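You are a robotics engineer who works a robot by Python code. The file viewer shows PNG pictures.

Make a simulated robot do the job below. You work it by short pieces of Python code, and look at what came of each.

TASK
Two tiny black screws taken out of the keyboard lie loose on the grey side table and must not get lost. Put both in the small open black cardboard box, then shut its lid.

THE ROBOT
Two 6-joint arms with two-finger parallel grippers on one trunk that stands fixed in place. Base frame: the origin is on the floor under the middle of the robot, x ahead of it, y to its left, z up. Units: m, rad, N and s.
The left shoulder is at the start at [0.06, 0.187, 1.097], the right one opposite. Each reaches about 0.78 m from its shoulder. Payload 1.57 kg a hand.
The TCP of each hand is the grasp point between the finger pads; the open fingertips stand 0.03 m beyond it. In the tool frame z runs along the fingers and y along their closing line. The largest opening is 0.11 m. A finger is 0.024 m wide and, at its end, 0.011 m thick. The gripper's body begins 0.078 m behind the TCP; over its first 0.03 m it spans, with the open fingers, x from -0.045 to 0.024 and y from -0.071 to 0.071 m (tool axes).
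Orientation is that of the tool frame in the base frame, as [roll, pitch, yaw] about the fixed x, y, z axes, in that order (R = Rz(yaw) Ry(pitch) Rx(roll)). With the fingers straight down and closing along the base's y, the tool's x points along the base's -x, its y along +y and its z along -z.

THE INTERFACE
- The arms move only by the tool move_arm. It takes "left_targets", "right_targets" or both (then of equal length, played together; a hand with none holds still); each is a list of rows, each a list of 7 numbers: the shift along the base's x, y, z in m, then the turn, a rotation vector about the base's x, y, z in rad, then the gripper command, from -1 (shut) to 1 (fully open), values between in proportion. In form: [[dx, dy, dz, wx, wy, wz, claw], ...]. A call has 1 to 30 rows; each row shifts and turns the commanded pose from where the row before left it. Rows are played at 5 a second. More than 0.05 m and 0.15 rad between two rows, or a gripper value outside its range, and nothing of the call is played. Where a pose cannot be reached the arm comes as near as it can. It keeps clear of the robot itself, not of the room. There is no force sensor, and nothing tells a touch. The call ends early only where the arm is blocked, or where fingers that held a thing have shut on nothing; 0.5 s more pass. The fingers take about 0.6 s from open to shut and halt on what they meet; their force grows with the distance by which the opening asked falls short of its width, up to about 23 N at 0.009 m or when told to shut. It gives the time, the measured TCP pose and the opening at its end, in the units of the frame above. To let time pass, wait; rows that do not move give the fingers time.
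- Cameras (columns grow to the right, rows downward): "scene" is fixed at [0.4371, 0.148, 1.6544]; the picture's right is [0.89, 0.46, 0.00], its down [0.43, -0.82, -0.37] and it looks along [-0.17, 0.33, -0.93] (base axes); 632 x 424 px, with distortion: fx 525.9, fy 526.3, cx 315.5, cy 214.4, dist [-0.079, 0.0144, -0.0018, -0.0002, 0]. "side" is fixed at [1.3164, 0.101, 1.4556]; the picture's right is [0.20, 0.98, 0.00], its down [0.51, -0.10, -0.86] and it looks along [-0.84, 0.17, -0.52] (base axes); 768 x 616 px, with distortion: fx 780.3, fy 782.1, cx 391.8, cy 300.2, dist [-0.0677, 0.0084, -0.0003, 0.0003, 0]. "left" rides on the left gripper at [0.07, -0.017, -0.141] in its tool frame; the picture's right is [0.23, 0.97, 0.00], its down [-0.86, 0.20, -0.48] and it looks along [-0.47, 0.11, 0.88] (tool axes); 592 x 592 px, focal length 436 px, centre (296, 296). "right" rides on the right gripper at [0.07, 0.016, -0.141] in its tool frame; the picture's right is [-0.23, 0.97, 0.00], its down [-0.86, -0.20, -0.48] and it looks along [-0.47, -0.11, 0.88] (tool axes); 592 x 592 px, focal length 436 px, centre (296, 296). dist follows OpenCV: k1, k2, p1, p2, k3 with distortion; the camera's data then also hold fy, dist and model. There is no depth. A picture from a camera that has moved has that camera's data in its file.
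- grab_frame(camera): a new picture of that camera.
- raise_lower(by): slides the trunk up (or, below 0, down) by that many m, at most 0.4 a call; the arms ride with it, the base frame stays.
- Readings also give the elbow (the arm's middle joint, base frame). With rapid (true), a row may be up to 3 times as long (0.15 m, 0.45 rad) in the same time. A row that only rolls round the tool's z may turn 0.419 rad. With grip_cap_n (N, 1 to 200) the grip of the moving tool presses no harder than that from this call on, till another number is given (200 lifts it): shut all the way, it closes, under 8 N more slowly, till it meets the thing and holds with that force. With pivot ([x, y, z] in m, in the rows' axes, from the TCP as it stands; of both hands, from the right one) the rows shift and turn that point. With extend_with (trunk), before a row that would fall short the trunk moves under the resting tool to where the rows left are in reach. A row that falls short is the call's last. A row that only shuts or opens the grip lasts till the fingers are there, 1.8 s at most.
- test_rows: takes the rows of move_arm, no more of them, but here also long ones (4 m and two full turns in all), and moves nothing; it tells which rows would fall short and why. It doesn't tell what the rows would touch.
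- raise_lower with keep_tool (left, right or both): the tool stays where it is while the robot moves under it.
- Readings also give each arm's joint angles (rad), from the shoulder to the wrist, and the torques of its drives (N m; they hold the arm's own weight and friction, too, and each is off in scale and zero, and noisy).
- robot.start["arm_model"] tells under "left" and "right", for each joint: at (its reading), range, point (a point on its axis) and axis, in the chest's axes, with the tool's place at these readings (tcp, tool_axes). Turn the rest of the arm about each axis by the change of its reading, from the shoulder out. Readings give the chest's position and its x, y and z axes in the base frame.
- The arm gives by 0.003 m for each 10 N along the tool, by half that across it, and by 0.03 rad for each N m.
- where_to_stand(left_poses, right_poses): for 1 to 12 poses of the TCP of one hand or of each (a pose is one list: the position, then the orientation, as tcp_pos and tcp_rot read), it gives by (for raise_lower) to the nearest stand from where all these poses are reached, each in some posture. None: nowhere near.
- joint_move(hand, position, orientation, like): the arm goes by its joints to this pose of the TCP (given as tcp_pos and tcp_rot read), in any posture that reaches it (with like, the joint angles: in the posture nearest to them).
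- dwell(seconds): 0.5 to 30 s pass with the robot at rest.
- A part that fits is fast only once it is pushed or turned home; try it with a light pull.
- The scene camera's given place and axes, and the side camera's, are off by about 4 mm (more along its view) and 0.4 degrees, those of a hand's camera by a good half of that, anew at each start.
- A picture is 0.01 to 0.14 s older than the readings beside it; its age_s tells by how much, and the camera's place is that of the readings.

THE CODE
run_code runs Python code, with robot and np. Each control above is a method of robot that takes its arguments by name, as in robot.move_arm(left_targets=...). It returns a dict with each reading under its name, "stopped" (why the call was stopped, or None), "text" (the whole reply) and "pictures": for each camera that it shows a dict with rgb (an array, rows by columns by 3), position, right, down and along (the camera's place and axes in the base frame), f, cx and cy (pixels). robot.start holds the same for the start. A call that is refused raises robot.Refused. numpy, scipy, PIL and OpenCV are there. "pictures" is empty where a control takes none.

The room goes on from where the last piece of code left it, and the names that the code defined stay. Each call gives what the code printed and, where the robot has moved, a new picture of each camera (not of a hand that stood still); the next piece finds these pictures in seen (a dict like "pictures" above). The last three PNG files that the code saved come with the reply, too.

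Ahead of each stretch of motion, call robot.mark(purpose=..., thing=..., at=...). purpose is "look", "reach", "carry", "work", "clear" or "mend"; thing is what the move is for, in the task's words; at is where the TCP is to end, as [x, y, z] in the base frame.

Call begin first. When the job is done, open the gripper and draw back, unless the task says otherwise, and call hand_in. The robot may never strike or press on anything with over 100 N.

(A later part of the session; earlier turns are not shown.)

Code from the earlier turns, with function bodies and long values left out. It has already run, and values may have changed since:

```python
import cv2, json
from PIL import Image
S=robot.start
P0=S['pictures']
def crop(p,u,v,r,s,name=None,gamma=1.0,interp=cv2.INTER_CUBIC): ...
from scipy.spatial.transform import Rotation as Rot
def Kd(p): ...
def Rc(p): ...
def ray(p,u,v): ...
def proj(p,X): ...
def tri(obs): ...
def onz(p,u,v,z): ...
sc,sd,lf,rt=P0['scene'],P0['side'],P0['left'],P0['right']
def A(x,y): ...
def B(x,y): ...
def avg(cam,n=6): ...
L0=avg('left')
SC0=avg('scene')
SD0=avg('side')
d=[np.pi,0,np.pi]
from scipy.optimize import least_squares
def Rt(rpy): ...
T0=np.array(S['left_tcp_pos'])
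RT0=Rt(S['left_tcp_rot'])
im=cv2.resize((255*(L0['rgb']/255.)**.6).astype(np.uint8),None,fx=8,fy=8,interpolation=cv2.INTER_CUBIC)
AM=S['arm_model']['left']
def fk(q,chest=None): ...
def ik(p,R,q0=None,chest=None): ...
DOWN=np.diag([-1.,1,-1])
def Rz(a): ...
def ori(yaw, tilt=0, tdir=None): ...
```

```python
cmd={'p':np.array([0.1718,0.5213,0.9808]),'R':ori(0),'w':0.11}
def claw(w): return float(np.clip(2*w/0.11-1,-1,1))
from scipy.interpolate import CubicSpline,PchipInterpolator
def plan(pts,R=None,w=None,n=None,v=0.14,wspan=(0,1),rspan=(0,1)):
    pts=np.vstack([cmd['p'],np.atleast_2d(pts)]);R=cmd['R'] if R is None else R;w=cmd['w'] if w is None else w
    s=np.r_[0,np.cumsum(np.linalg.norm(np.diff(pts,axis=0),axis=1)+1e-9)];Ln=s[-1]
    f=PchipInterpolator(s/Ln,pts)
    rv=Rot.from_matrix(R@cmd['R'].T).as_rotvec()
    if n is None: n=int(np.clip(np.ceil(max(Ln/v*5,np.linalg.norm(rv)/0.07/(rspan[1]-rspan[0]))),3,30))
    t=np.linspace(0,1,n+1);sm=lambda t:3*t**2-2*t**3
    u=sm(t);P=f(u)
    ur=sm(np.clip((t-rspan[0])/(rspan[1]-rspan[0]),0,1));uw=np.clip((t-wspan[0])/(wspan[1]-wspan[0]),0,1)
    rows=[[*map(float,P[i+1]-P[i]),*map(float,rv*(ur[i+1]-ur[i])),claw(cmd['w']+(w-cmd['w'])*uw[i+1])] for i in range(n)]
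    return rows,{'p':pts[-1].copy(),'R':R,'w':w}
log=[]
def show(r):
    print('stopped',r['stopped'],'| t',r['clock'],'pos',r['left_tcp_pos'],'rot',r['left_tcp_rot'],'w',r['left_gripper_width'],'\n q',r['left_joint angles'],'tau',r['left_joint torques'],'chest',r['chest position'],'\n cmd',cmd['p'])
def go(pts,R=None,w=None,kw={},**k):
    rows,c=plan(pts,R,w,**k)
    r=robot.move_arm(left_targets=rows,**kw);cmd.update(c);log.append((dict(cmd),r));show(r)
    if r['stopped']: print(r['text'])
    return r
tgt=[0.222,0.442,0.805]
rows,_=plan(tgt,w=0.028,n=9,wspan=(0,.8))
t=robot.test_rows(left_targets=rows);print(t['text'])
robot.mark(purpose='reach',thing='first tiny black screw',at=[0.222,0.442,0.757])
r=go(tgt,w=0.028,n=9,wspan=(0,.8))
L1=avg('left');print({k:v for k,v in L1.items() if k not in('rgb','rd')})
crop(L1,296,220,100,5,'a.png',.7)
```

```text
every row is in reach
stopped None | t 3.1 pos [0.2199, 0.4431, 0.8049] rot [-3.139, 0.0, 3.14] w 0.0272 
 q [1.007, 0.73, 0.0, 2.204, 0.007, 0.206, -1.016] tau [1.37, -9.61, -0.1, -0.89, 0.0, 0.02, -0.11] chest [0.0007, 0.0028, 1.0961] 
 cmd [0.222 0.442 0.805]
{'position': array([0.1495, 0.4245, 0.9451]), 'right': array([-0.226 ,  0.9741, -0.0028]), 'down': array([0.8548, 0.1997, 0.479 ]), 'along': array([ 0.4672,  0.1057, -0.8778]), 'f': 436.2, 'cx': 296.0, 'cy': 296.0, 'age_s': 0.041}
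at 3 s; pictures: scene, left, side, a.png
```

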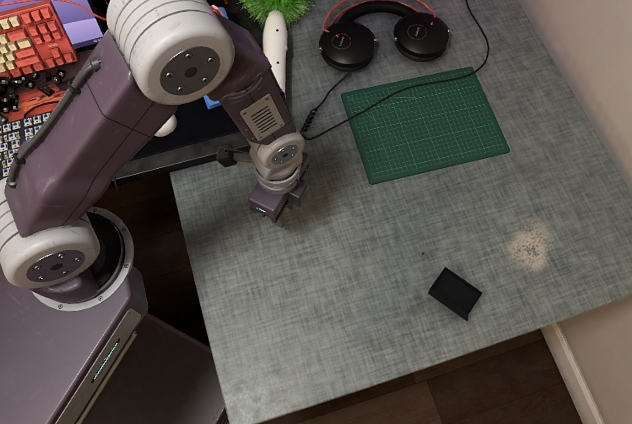

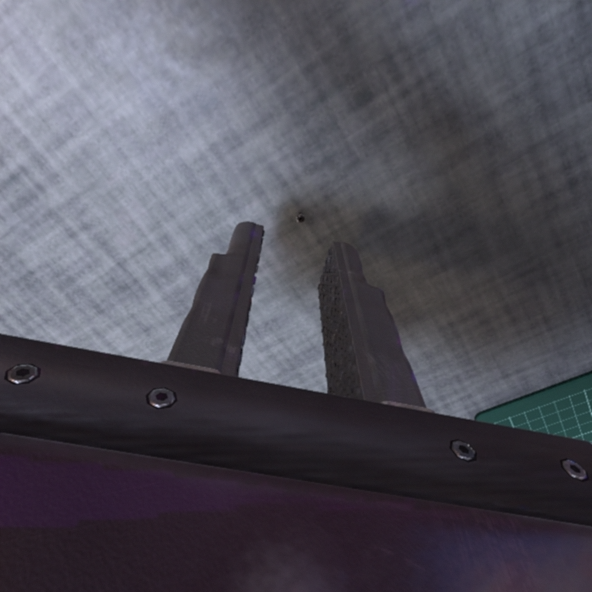

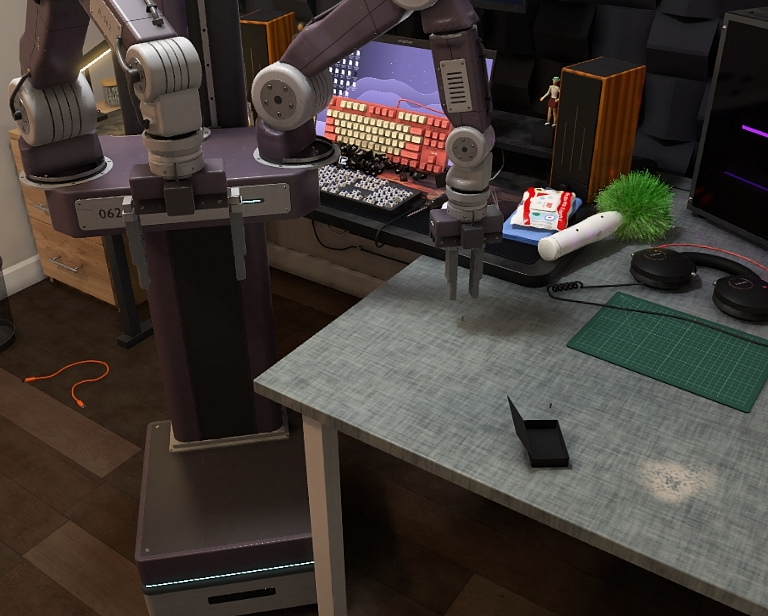

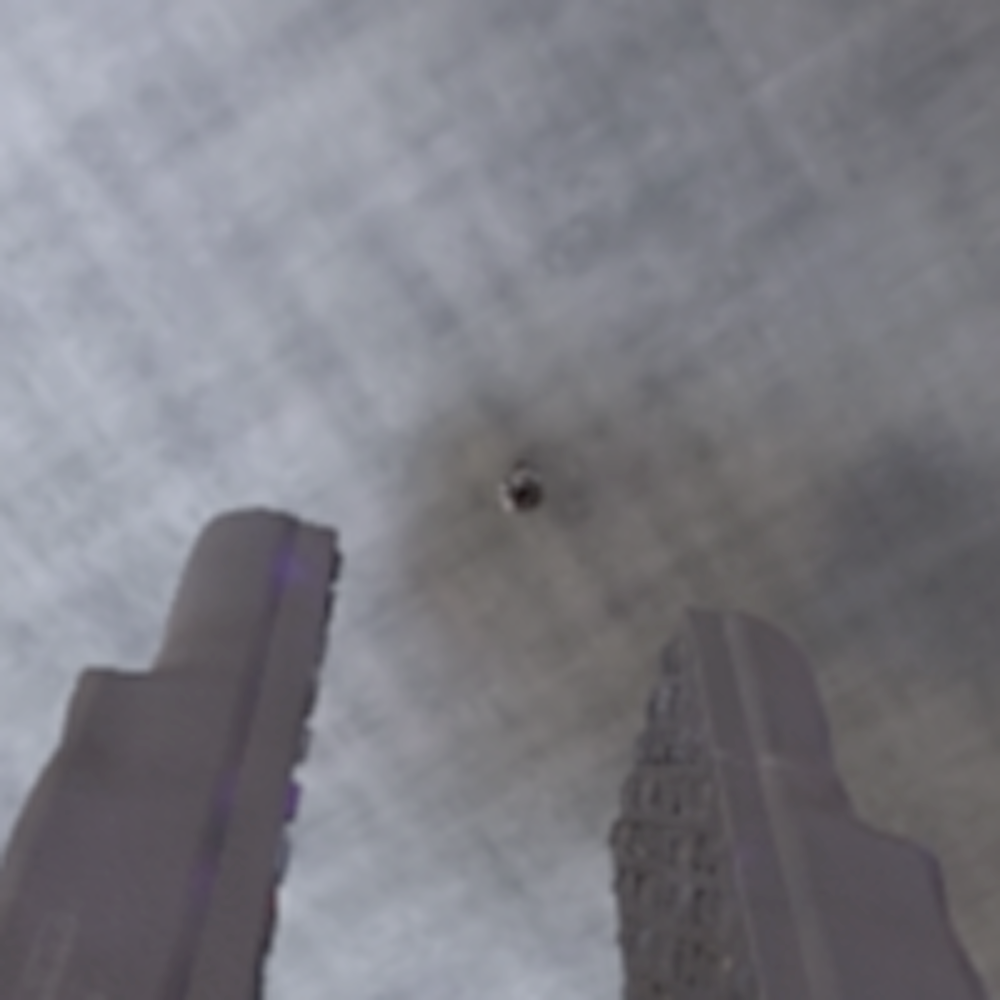

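```python
def cpx(u0,v0,r,s,x,y): return (u0-r+(x+.5)/s-.5, v0-r+(y+.5)/s-.5)
cl=cpx(296,220,100,5,336,529);cr=cpx(296,220,100,5,688,607);cr2=cpx(296,220,100,5,616,830)
print(cl,cr,cr2)
RT1=Rt(r['left_tcp_rot']);T1=np.array(r['left_tcp_pos'])
print('cam in tool',RT1.T@(L1['position']-T1),(Rc(L1)@RT1))
RCT=Rot.from_matrix([Rc(L1)@RT1,Rc(lf)@RT0]).mean().as_matrix()
CT=np.array([0.0703,-0.0172,-0.141])
def projT(X,CT=CT,RCT=RCT):
    c=RCT@(np.array(X)-CT);return 295.5+436.2*c[:2]/c[2]
obs=[(-1,0.1101,(160.4,202.6)),(1,0.1101,(427.0,262.0)),(-1,0.0272,cl),(1,0.0272,cr)]
def f(x):
    return np.concatenate([projT([x[0],x[1]+s*(w/2+x[3]),x[2]])-uv for s,w,uv in obs]+[projT([x[4],x[1]+(w/2+x[3]),x[2]])-uv for w,uv in[(0.1101,(407.4,306)),(0.0272,cr2)]])
o=least_squares(f,[.012,0,.03,0,-.012]);print(o.x,o.fun)
print('screw',tri([(L0,199.4,185.8),(L1,*cpx(296,220,100,5,522,493))]))
# plane sweep
def ortho(p,z,x0,x1,y0,y1,res=0.0005):
    X,Y=np.meshgrid(np.arange(x0,x1,res),np.arange(y0,y1,res),indexing='ij')
    uv=proj(p,np.c_[X.ravel(),Y.ravel(),np.full(X.size,z)]).reshape(*X.shape,2).astype(np.float32)
    return cv2.remap(p['rgb'],uv[...,0],uv[...,1],cv2.INTER_CUBIC),uv
def hp(a):
    g=np.log(a.astype(np.float32).mean(2)+5);return cv2.GaussianBlur(g,(0,0),1.5)-cv2.GaussianBlur(g,(0,0),8)
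a,uva=ortho(L0,.725,.08,.35,.28,.6);b,uvb=ortho(L1,.725,.08,.35,.28,.6)
Image.fromarray(np.hstack([a,b])).save('a.png')
def matches(pa,pb,z,box,res=0.0005,h=24,sr=14,th=0.75):
    a,uva=ortho(pa,z,*box,res);b,uvb=ortho(pb,z,*box,res);a=hp(a);b=hp(b);out=[]
    for i in range(h+sr,a.shape[0]-h-sr,h):
        for j in range(h+sr,a.shape[1]-h-sr,h):
            ok=True
            for uv,p in((uva,pa),(uvb,pb)):
                q=uv[i-h:i+h,j-h:j+h]
                if q.min()<5 or q[...,0].max()>p['rgb'].shape[1]-5 or q[...,1].max()>p['rgb'].shape[0]-5: ok=False
            if not ok: continue
            m=cv2.matchTemplate(b[i-h-sr:i+h+sr+1,j-h-sr:j+h+sr+1],a[i-h:i+h+1,j-h:j+h+1],cv2.TM_CCOEFF_NORMED)
            k,l=np.unravel_index(m.argmax(),m.shape)
            if m.max()<th or not(0<k<2*sr and 0<l<2*sr): continue
            dk=.5*(m[k-1,l]-m[k+1,l])/(m[k-1,l]-2*m[k,l]+m[k+1,l]);dl=.5*(m[k,l-1]-m[k,l+1])/(m[k,l-1]-2*m[k,l]+m[k,l+1])
            ub=[cv2.getRectSubPix(np.ascontiguousarray(uvb[...,c]),(1,1),(float(j+l-sr+dl),float(i+k-sr+dk)))[0,0] for c in(0,1)]
            out.append([*uva[i,j],*ub,m.max()])
    return np.array(out)
M=matches(L0,L1,.725,(.08,.35,.28,.6));print(len(M))
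X=np.array([np.r_[tri([(L0,m[0],m[1]),(L1,m[2],m[3])])] for m in M]);print(X[::4]);print(np.median(X,0))
```

```text
(262.8, 225.4) (333.2, 241.0) (318.8, 285.6)
cam in tool [ 0.0704 -0.0191 -0.1402] [[ 0.2275  0.9738  0.0003]
 [-0.8545  0.1998 -0.4795]
 [-0.467   0.1088  0.8775]]
[ 0.0087 -0.0015  0.029   0.0012 -0.0134] [ 0.0042  0.2062 -0.5992 -0.4805 -0.0516 -0.0034 -0.5906 -0.183   0.947
 -0.7038  0.3678  1.1519]
screw (array([0.2192, 0.4422, 0.7295]), [0.0002, 0.0002])
190
[[0.1352 0.4789 0.723  0.     0.    ]
 [0.135  0.5271 0.7227 0.0002 0.0002]
 [0.1471 0.4788 0.7232 0.0001 0.0001]
 [0.1471 0.5271 0.7226 0.0002 0.0002]
 [0.159  0.4067 0.724  0.0002 0.0002]
 [0.1591 0.4547 0.7232 0.0002 0.0002]
 [0.1592 0.503  0.7227 0.0002 0.0002]
 [0.1593 0.5514 0.7216 0.0002 0.0002]
 [0.1712 0.3707 0.7241 0.     0.    ]
 [0.1711 0.4186 0.7235 0.0002 0.0002]
 [0.1712 0.4668 0.7228 0.0001 0.0001]
 [0.1713 0.515  0.7225 0.0002 0.0002]
 [0.1826 0.3238 0.7267 0.     0.    ]
 [0.1831 0.3707 0.7241 0.0001 0.0001]
 [0.1832 0.4186 0.7231 0.0002 0.0002]
 [0.1833 0.4668 0.7228 0.0001 0.0001]
 [0.1833 0.515  0.7227 0.0002 0.0002]
 [0.1834 0.5634 0.722  0.0002 0.0002]
 [0.1952 0.3585 0.7237 0.0002 0.0002]
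 [0.1952 0.4066 0.7233 0.0002 0.0002]
 [0.1952 0.4548 0.7233 0.0002 0.0002]
 [0.1953 0.503  0.7227 0.0002 0.0002]
 [0.1954 0.5513 0.722  0.0003 0.0003]
 [0.2069 0.347  0.7249 0.0001 0.0001]
 [0.2074 0.3944 0.7227 0.0002 0.0002]
 [0.2075 0.4426 0.7226 0.0002 0.0002]
 [0.2075 0.4909 0.7227 0.0002 0.0002]
 [0.2076 0.5393 0.7221 0.0002 0.0002]
 [0.2245 0.3024 0.707  0.0002 0.0002]
 [0.2199 0.3578 0.7215 0.0001 0.0001]
 [0.218  0.4435 0.7283 0.     0.    ]
 [0.2196 0.4909 0.7226 0.0001 0.0001]
 [0.2196 0.5393 0.722  0.0003 0.0003]
 [0.2332 0.3079 0.7184 0.0001 0.0001]
 [0.2322 0.3576 0.721  0.0001 0.0001]
 [0.2317 0.503  0.7221 0.0002 0.0002]
 [0.2317 0.5514 0.7221 0.0002 0.0002]
 [0.2451 0.3203 0.7191 0.     0.    ]
 [0.2437 0.5151 0.7223 0.0002 0.0002]
 [0.2438 0.5635 0.722  0.0002 0.0002]
 [0.2568 0.333  0.7203 0.     0.    ]
 [0.256  0.5393 0.7218 0.0003 0.0003]
 [0.2686 0.3091 0.7212 0.     0.    ]
 [0.2681 0.5393 0.7217 0.0003 0.0003]
 [0.2806 0.3092 0.7213 0.     0.    ]
 [0.2802 0.5757 0.7216 0.0003 0.0003]
 [0.2924 0.5757 0.7216 0.0003 0.0003]
 [0.3167 0.4547 0.7213 0.0002 0.0002]]
[0.2073 0.4668 0.7225 0.0002 0.0002]
at 3 s; pictures: a.png
```

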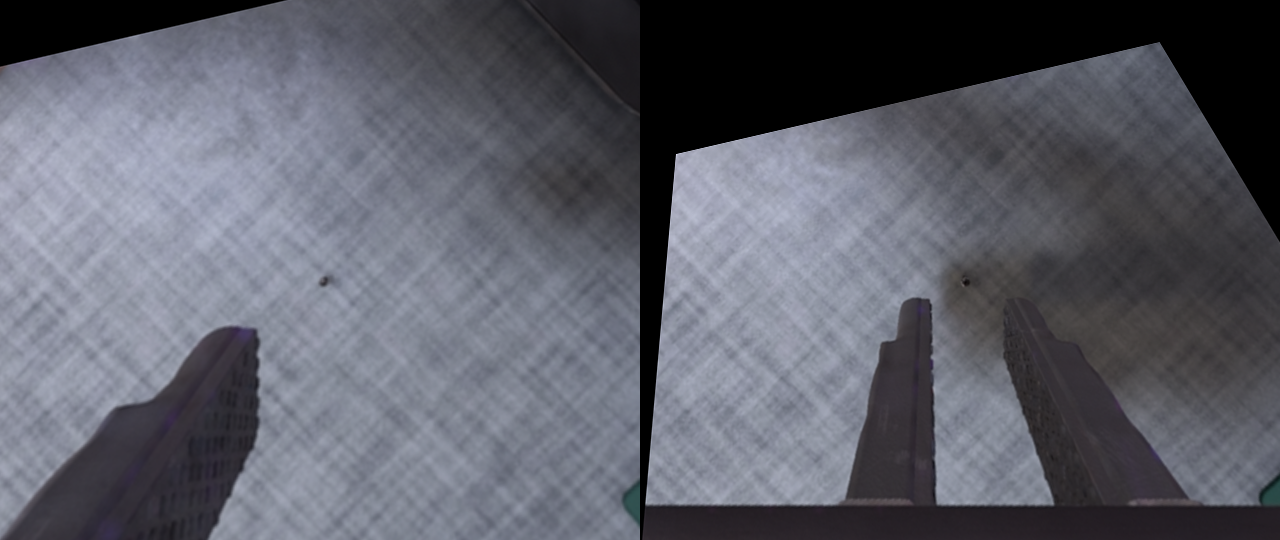

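```python
CTc=CT+np.array([0.0023,0.0015,0.001])   # camera place in the tool frame, from the fingertips
def inTool(u,v,zt):
    d=RCT.T@np.array([(u-295.5)/436.2,(v-295.5)/436.2,1]);return CTc+d*(zt-CTc[2])/d[2]
st=inTool(*cpx(296,220,100,5,522,493),0.03+0.045);print(st)
tgt=cmd['p']+np.array([-(st[0]-0.003),st[1],-0.049]);print(tgt)
rows,c=plan(tgt,n=7)
for q in rows:q[6]=claw(0.017)
c['w']=0.017
r=robot.move_arm(left_targets=rows);cmd.update(c);log.append((dict(cmd),r));show(r)
L2=avg('left');print({k:v for k,v in L2.items() if k not in('rgb','rd')})
crop(L2,296,250,50,10,'a.png',.6)
print(fk(r['left_joint angles']),fk(log[0][1]['left_joint angles']))
```

```text
[0.0028 0.0033 0.075 ]
[0.2222 0.4453 0.756 ]
stopped None | t 4.9 pos [0.2219, 0.4466, 0.7556] rot [-3.139, -0.001, 3.14] w 0.0173 
 q [1.014, 0.906, 0.0, 2.136, 0.014, 0.099, -1.03] tau [1.06, -9.45, -0.02, -0.67, -0.05, 0.13, -0.05] chest [0.0007, 0.0029, 1.0961] 
 cmd [0.2222 0.4453 0.756 ]
{'position': array([0.1497, 0.429 , 0.8973]), 'right': array([-0.226 ,  0.9741, -0.0042]), 'down': array([0.8554, 0.2005, 0.4778]), 'along': array([ 0.4663,  0.1043, -0.8785]), 'f': 436.2, 'cx': 296.0, 'cy': 296.0, 'age_s': 0.035}
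(array([0.2208, 0.4463, 0.7566]), array([[-1.    ,  0.0023,  0.0016],
       [ 0.0023,  1.    , -0.0002],
       [-0.0016, -0.0002, -1.    ]])) (array([0.2207, 0.4422, 0.805 ]), array([[-1.    ,  0.0024,  0.0022],
       [ 0.0024,  1.    ,  0.0006],
       [-0.0021,  0.0006, -1.    ]]))
at 5 s; pictures: scene, left, side, a.png
```

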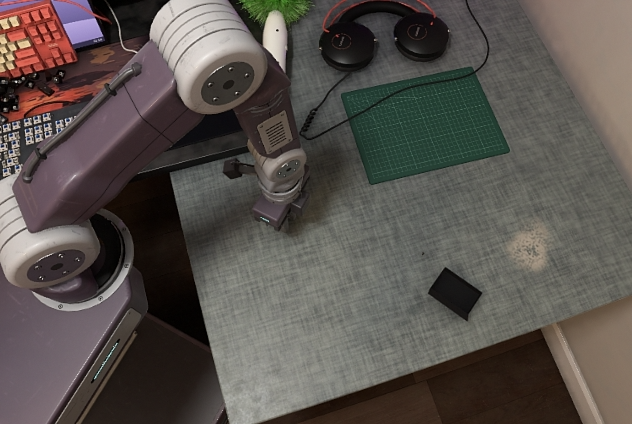

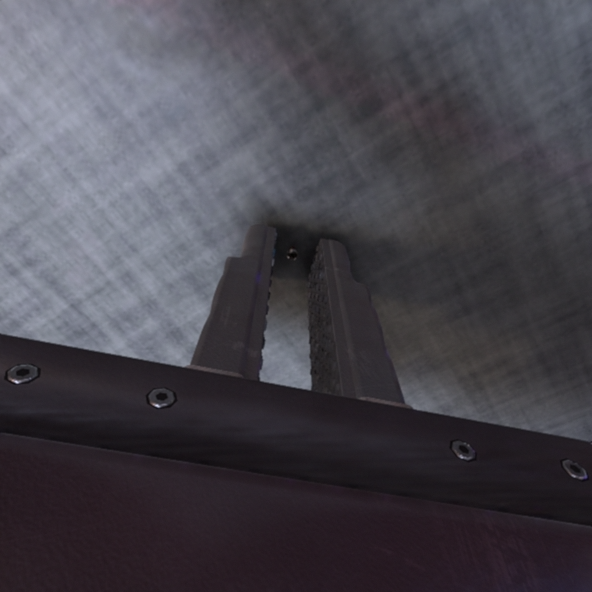

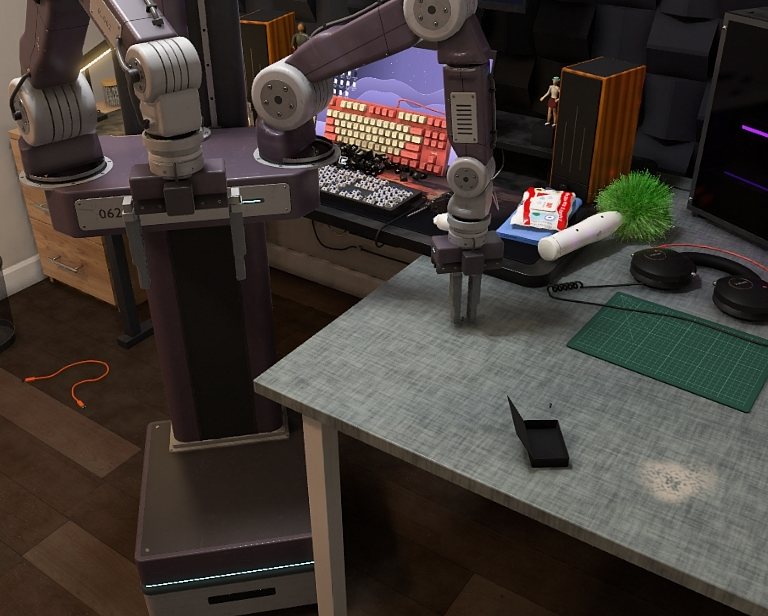

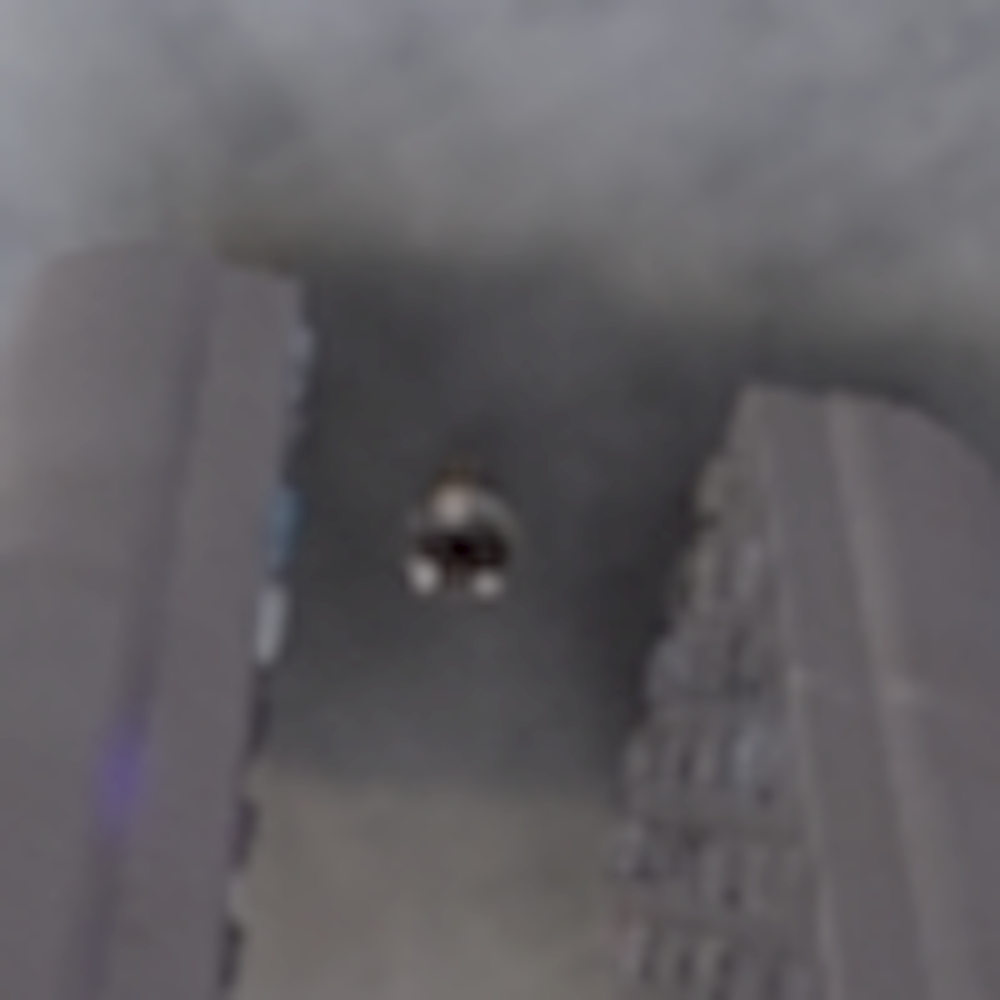

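```python
u=cpx(296,250,50,10,461,545);print(u,inTool(*u,0.026))
print(tri([(L0,199.4,185.8),(L2,*u)]))
M=matches(L0,L2,.723,(.08,.30,.30,.6));print(len(M))
X=np.array([np.r_[tri([(L0,m[0],m[1]),(L2,m[2],m[3])])] for m in M]);print(np.median(X,0))
# scale ratios with free small rotations
def fitH(pa,pb,M):
    def g(x):
        Ra=Rot.from_rotvec([x[0],x[1],0]).as_matrix();Rb=Rot.from_rotvec(x[2:5]).as_matrix()
        a=ra@Ra.T;b=rb@Rb.T
        return ((a[:,:2]/-a[:,2:])-(x[5]*b[:,:2]/-b[:,2:]+x[6:8])).ravel()*436
    ra=np.array([ray(pa,m[0]+.5,m[1]+.5)[1] for m in M]);rb=np.array([ray(pb,m[2]+.5,m[3]+.5)[1] for m in M])
    o=least_squares(g,[0,0,0,0,0,.5,0,0]);o=least_squares(g,o.x,loss='cauchy',f_scale=.2);return o.x,np.median(abs(o.fun))
x,e=fitH(L0,L2,M);print(x,e,'cam height',x[5]/(1-x[5])*0.2244)
obs+= [(-1,0.0173,cpx(296,250,50,10,298,282)),(1,0.0173,cpx(296,250,50,10,745,382))]
o=least_squares(f,[.012,0,.03,0,-.012]);print(o.x,o.fun)
crop(avg('side'),463,310,25,20,'a.png',.7)
```

```text
(291.65, 254.05) [ 0.003  -0.0008  0.026 ]
(array([0.2184, 0.4426, 0.7322]), [0.0002, 0.0002])
115
[0.1947 0.4751 0.7238 0.0001 0.0001]
[-0.0056 -0.0081 -0.0003 -0.0048  0.0001  0.4374  0.1273 -0.1939] 0.043408583881220764 cam height 0.17443476426218663
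[ 0.009  -0.0016  0.0283  0.001  -0.0131] [-0.0488  0.0737 -0.5524 -0.5829  0.3102 -0.0412 -0.939  -0.3755 -0.3214
  0.2398  0.6432  0.3208  0.9564 -0.7163  0.011   1.0629]
at 5 s; pictures: a.png
```

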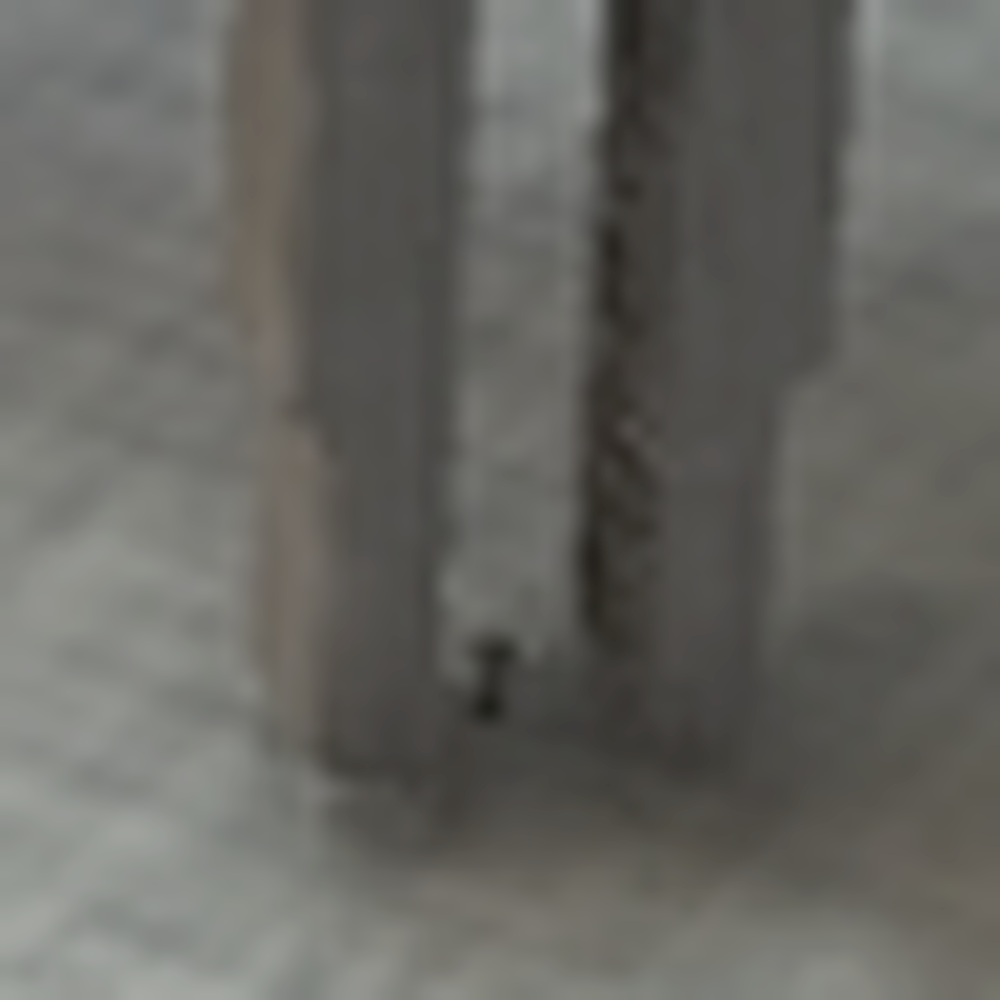

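```python
rows,c=plan(cmd['p']+[0,-0.0008,-0.0016],n=2)
rows+=[[0,0,0,0,0,0,claw(0.017)],[0,0,0,0,0,0,-1]];c['w']=0
r=robot.move_arm(left_targets=rows,grip_cap_n=6);cmd.update(c);log.append((dict(cmd),r));show(r)
L3=avg('left')
crop(L3,296,250,50,10,'a.png',.5)
```

```text
stopped None | t 6.6 pos [0.2219, 0.4436, 0.7552] rot [-3.135, -0.002, -3.141] w 0.0035 
 q [1.011, 0.911, 0.0, 2.136, 0.01, 0.098, -1.021] tau [1.23, -10.0, 0.01, -0.66, 0.04, 0.07, -0.11] chest [0.0007, 0.0029, 1.0961] 
 cmd [0.2222 0.4445 0.7544]
at 7 s; pictures: scene, left, side, a.png
```

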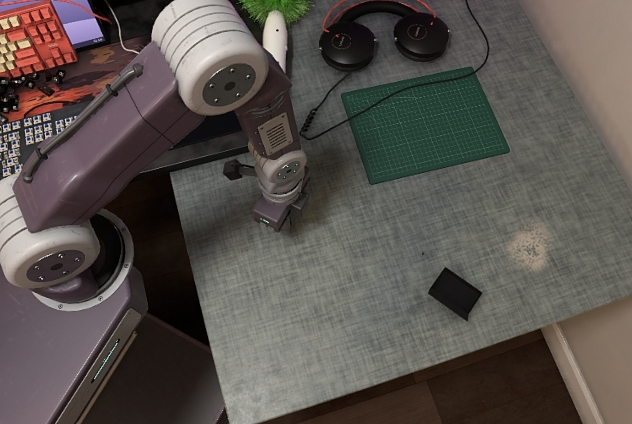

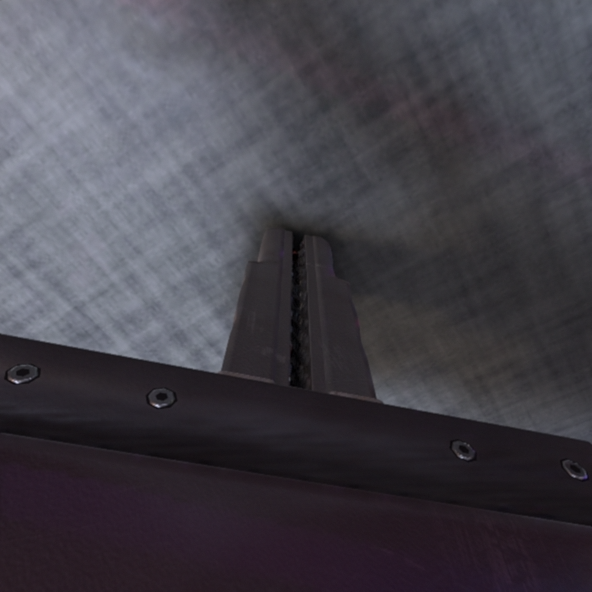

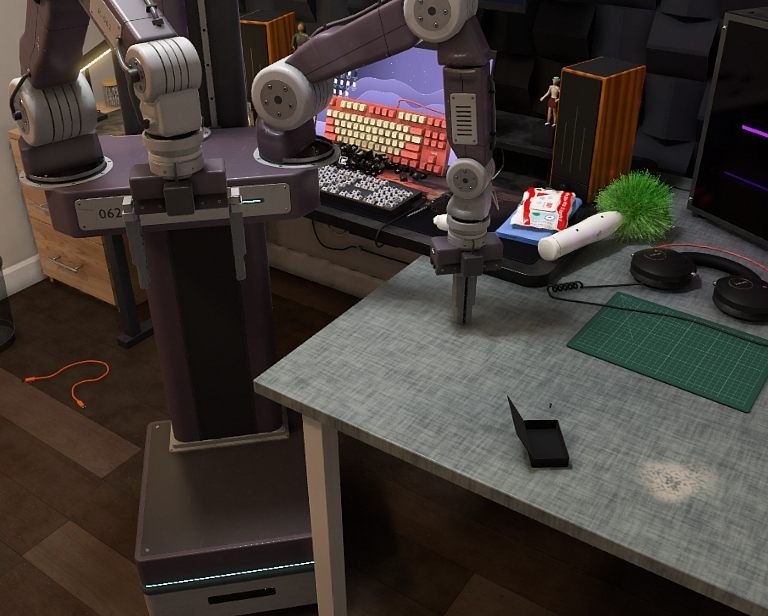

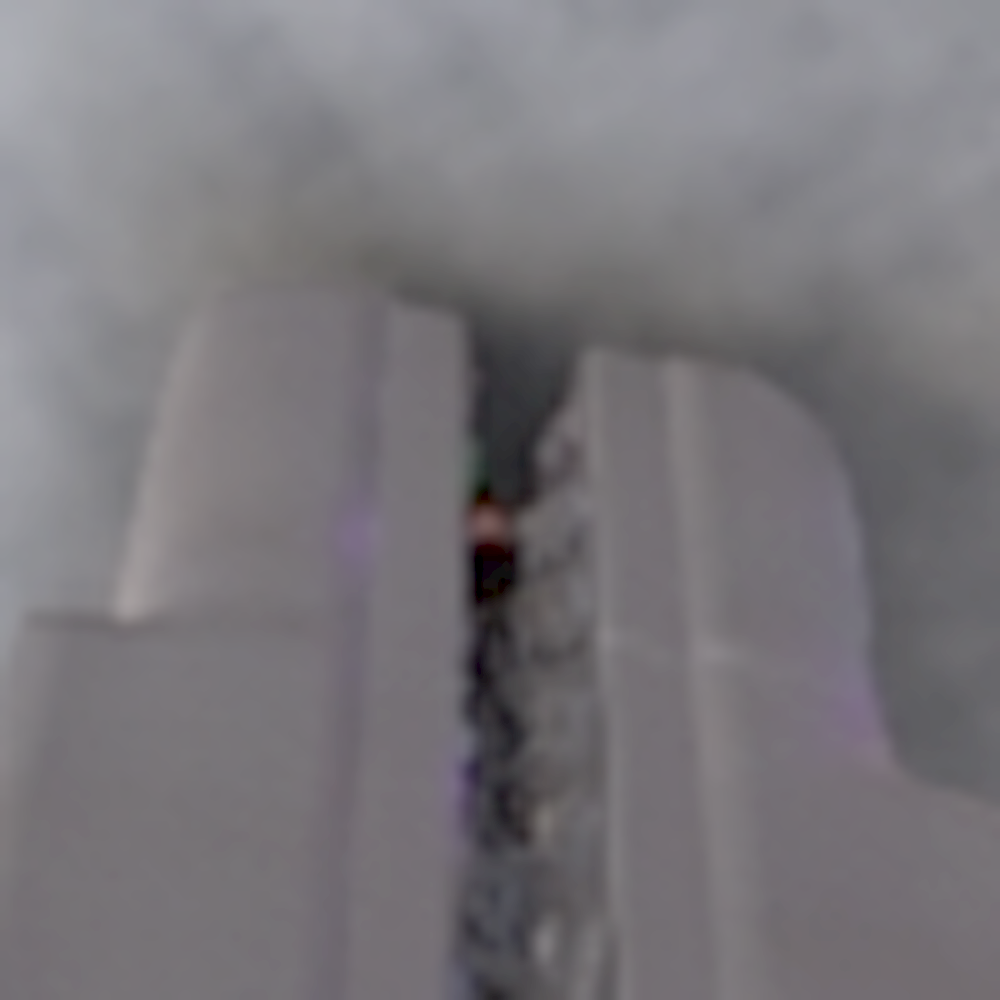

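```python
RB=ori(-10,15)
p0=cmd['p'].copy()
pts=[p0+[0.004,0,0.025],[0.28,0.45,0.805],[0.45,0.465,0.812],[0.535,0.470,0.80]]
print(ik(np.array([0.542,0.469,0.76]),RB),ik(np.array(pts[-1]),RB))
rows,_=plan(pts,RB,n=17,rspan=(.2,1));t=robot.test_rows(left_targets=rows);print(t['text'])
assert 'every row' in t['text']
robot.mark(purpose='carry',thing='first tiny black screw, into the black cardboard box',at=[0.542,0.469,0.76])
r=go(pts,RB,n=17,rspan=(.2,1))
L4=avg('left');print({k:v for k,v in L4.items() if k not in('rgb','rd')})
crop(L4,296,200,170,3,'a.png',.5);SD4=avg('side');crop(SD4,540,410,70,7,'b.png',.6)
```

```text
(array([ 0.6064,  1.3959,  0.    ,  0.7934,  0.2614,  0.7815, -0.9509]), 0.0) (array([ 0.6159,  1.2557,  0.    ,  0.9335,  0.2634,  0.7837, -0.9615]), 0.0)
every row is in reach
stopped None | t 10.5 pos [0.5319, 0.47, 0.7993] rot [-3.142, 0.263, 2.968] w 0.0039 
 q [0.62, 1.243, 0.0, 0.962, 0.272, 0.768, -0.977] tau [1.18, -14.16, 0.15, -3.5, 0.3, -0.07, -0.12] chest [0.0016, 0.0016, 1.097] 
 cmd [0.535 0.47  0.8  ]
{'position': array([0.4276, 0.471 , 0.9177]), 'right': array([-0.0462,  0.997 , -0.0612]), 'down': array([0.7254, 0.0756, 0.6842]), 'along': array([ 0.6867, -0.0128, -0.7267]), 'f': 436.2, 'cx': 296.0, 'cy': 296.0, 'age_s': 0.038}
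at 10 s; pictures: scene, left, side, a.png, b.png
```

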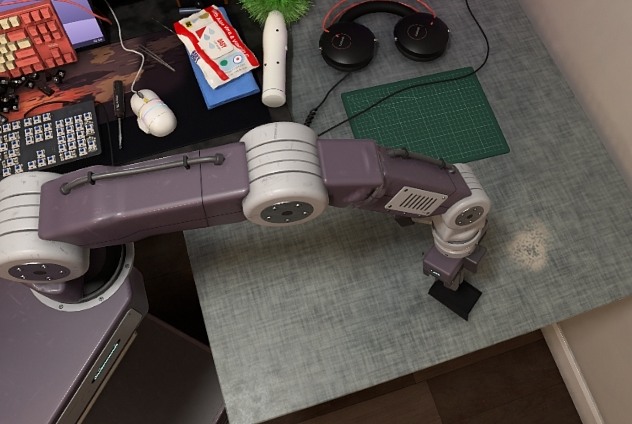

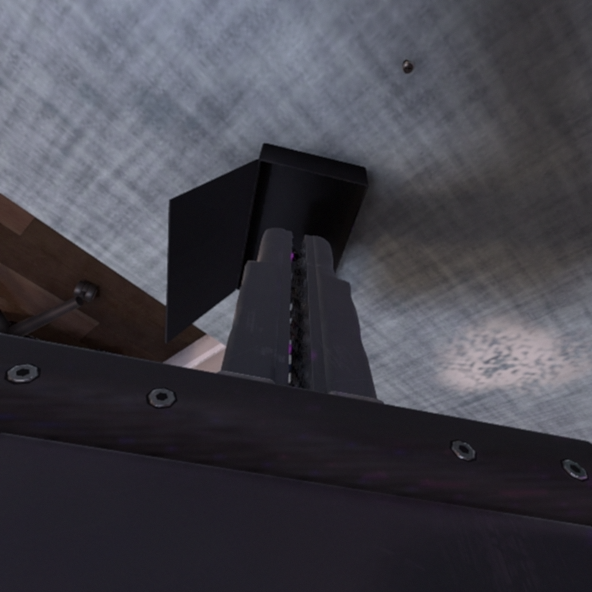

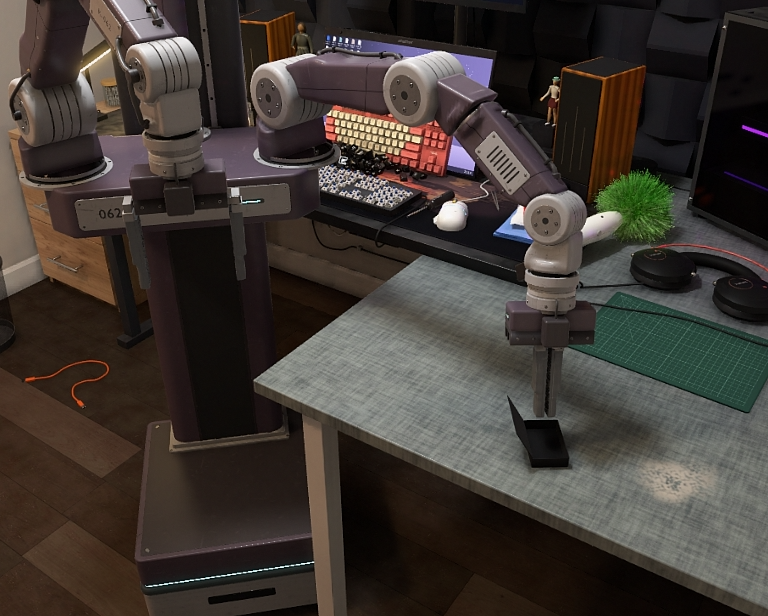

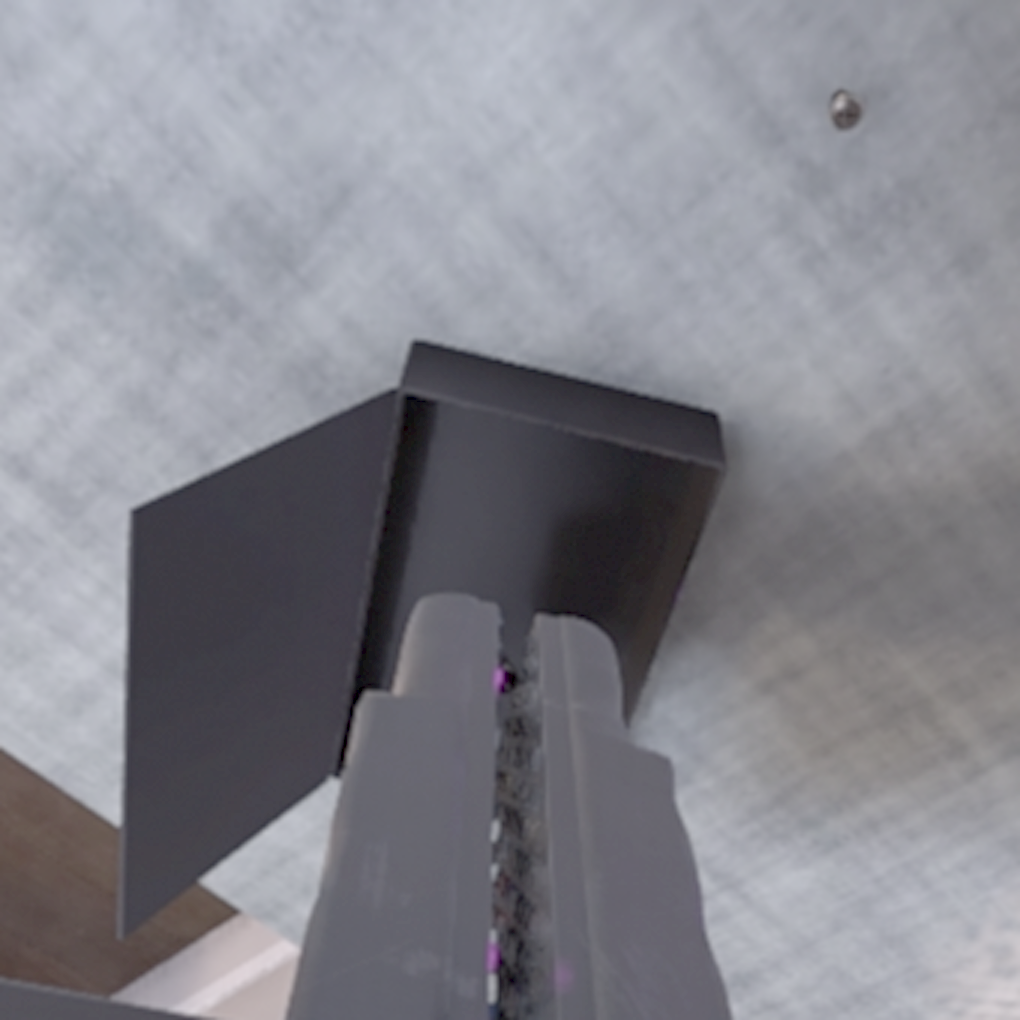

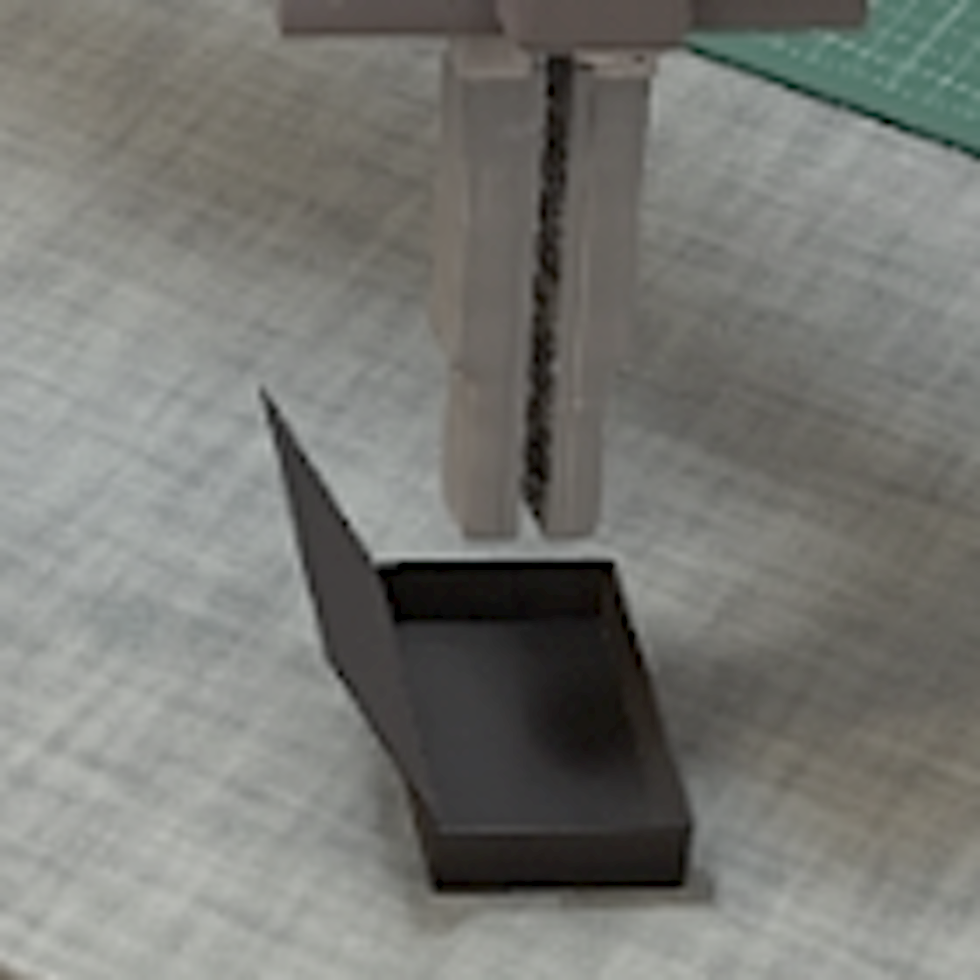

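```python
def corr(p):
    p=dict(p);R=Rc(p).T@RCT;p['position']=p['position']+R@(CTc-CT);p['cx']=p['cy']=295.5;return p
L4c=corr(L4)
def C(x,y):return cpx(296,200,170,3,x,y)
def boxpts(x):
    cx,cy,z0,yaw,Lx,W,H,ang,Ll=x[:9];R=Rz(yaw);c=np.array([cx,cy,z0]);a=np.radians(ang)
    d={}
    for n,s in(('-',-1),('+',1)):
        d['hb'+n]=[s*Lx/2,-W/2,0];d['ht'+n]=[s*Lx/2,-W/2,H];d['fb'+n]=[s*Lx/2,W/2,0];d['ft'+n]=[s*Lx/2,W/2,H]
        d['l'+n]=[s*Lx/2,-W/2+Ll*np.cos(a),H+Ll*np.sin(a)]
    return {k:c+R@np.array(v) for k,v in d.items()}
oL={'hb-':C(414,341),'ht-':C(400,389),'fb-':C(719,414),'ft-':C(725,465),'l-':C(131,511),'l+':C(120,940),'ht+':C(333,775)}
oS={'ft-':B(610,360)[1:],'ft+':B(712,700)[1:],'ht+':B(380,710)[1:],'ht-':B(302,365)[1:],'l-':B(155,135)[1:],'l+':B(240,485)[1:],'hb+':B(377,786)[1:],'fb+':B(703,780)[1:]}
oC={'ft-':A(410,288)[1:],'ft+':A(740,520)[1:],'ht+':A(612,708)[1:],'l-':A(253,524)[1:],'l+':A(610,776)[1:]}
def g(x):
    b=boxpts(x)
    return np.concatenate([proj(L4c,b[k])-v for k,v in oL.items()]+[proj(sd,b[k]+x[9:12])-v for k,v in oS.items()]+[proj(sc,b[k]+x[12:15])-v for k,v in oC.items()]+[x[9:15]/0.008*.4,[(x[2]-0.7222)/0.001*.4]])
o=least_squares(g,[.557,.466,.722,-10,.078,.05,.015,115,.05,0,0,0,0,0,0],x_scale=[.01]*3+[10]+[.01]*3+[10]+[.01]*7);print(o.x,abs(o.fun).max());BX=o.x.copy();print(boxpts(BX))
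s2=onz(L4c,*C(846,112),0.7295);print('screw2',s2)
R4=Rc(L4).T@RCT;print('tcp by cam',L4['position']-R4@CT,fk(r['left_joint angles'],np.array(r['chest position']))[0])
crop(L4,407,66,15,20,'a.png',.6)
```

```text
[  0.5571   0.4675   0.7229  -9.9719   0.0793   0.0491   0.0157 120.0669
   0.053   -0.0038   0.002   -0.001    0.0026  -0.0038  -0.0073] 0.8977653657119049
{'hb-': array([0.5138, 0.4502, 0.7229]), 'ht-': array([0.5138, 0.4502, 0.7386]), 'fb-': array([0.5223, 0.4985, 0.7229]), 'ft-': array([0.5223, 0.4985, 0.7386]), 'l-': array([0.5092, 0.4241, 0.7845]), 'hb+': array([0.5919, 0.4365, 0.7229]), 'ht+': array([0.5919, 0.4365, 0.7386]), 'fb+': array([0.6004, 0.4848, 0.7229]), 'ft+': array([0.6004, 0.4848, 0.7386]), 'l+': array([0.5873, 0.4104, 0.7845])}
screw2 [0.4759 0.5074 0.7295]
tcp by cam [0.5334 0.4692 0.7998] [0.5334 0.4687 0.8011]
at 10 s; pictures: a.png
```

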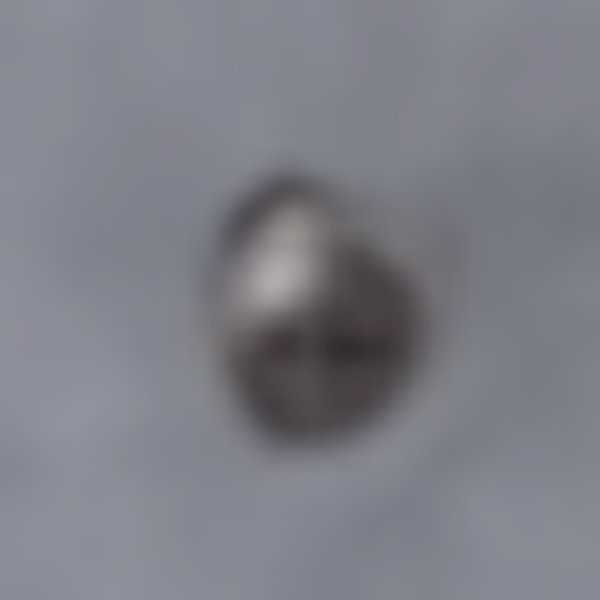

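```python
pts=[[0.550,0.469,0.783],[0.555,0.4688,0.7595]]
rows,_=plan(pts,n=7);t=robot.test_rows(left_targets=rows);print(t['text'])
assert 'every row' in t['text']
robot.mark(purpose='carry',thing='first tiny black screw, into the black cardboard box',at=pts[-1])
r=go(pts,n=7)
L5=avg('left');crop(L5,296,250,130,4,'a.png',.5);SD5=avg('side');crop(SD5,540,410,70,7,'b.png',.6)
```

```text
every row is in reach
stopped None | t 12.8 pos [0.5543, 0.4685, 0.7594] rot [3.14, 0.263, 2.968] w 0.0039 
 q [0.593, 1.447, 0.0, 0.672, 0.244, 0.843, -0.915] tau [0.8, -15.0, 0.04, -3.45, 0.19, -0.12, -0.04] chest [0.0016, 0.0016, 1.097] 
 cmd [0.555  0.4688 0.7595]
at 13 s; pictures: scene, left, side, a.png, b.png
```

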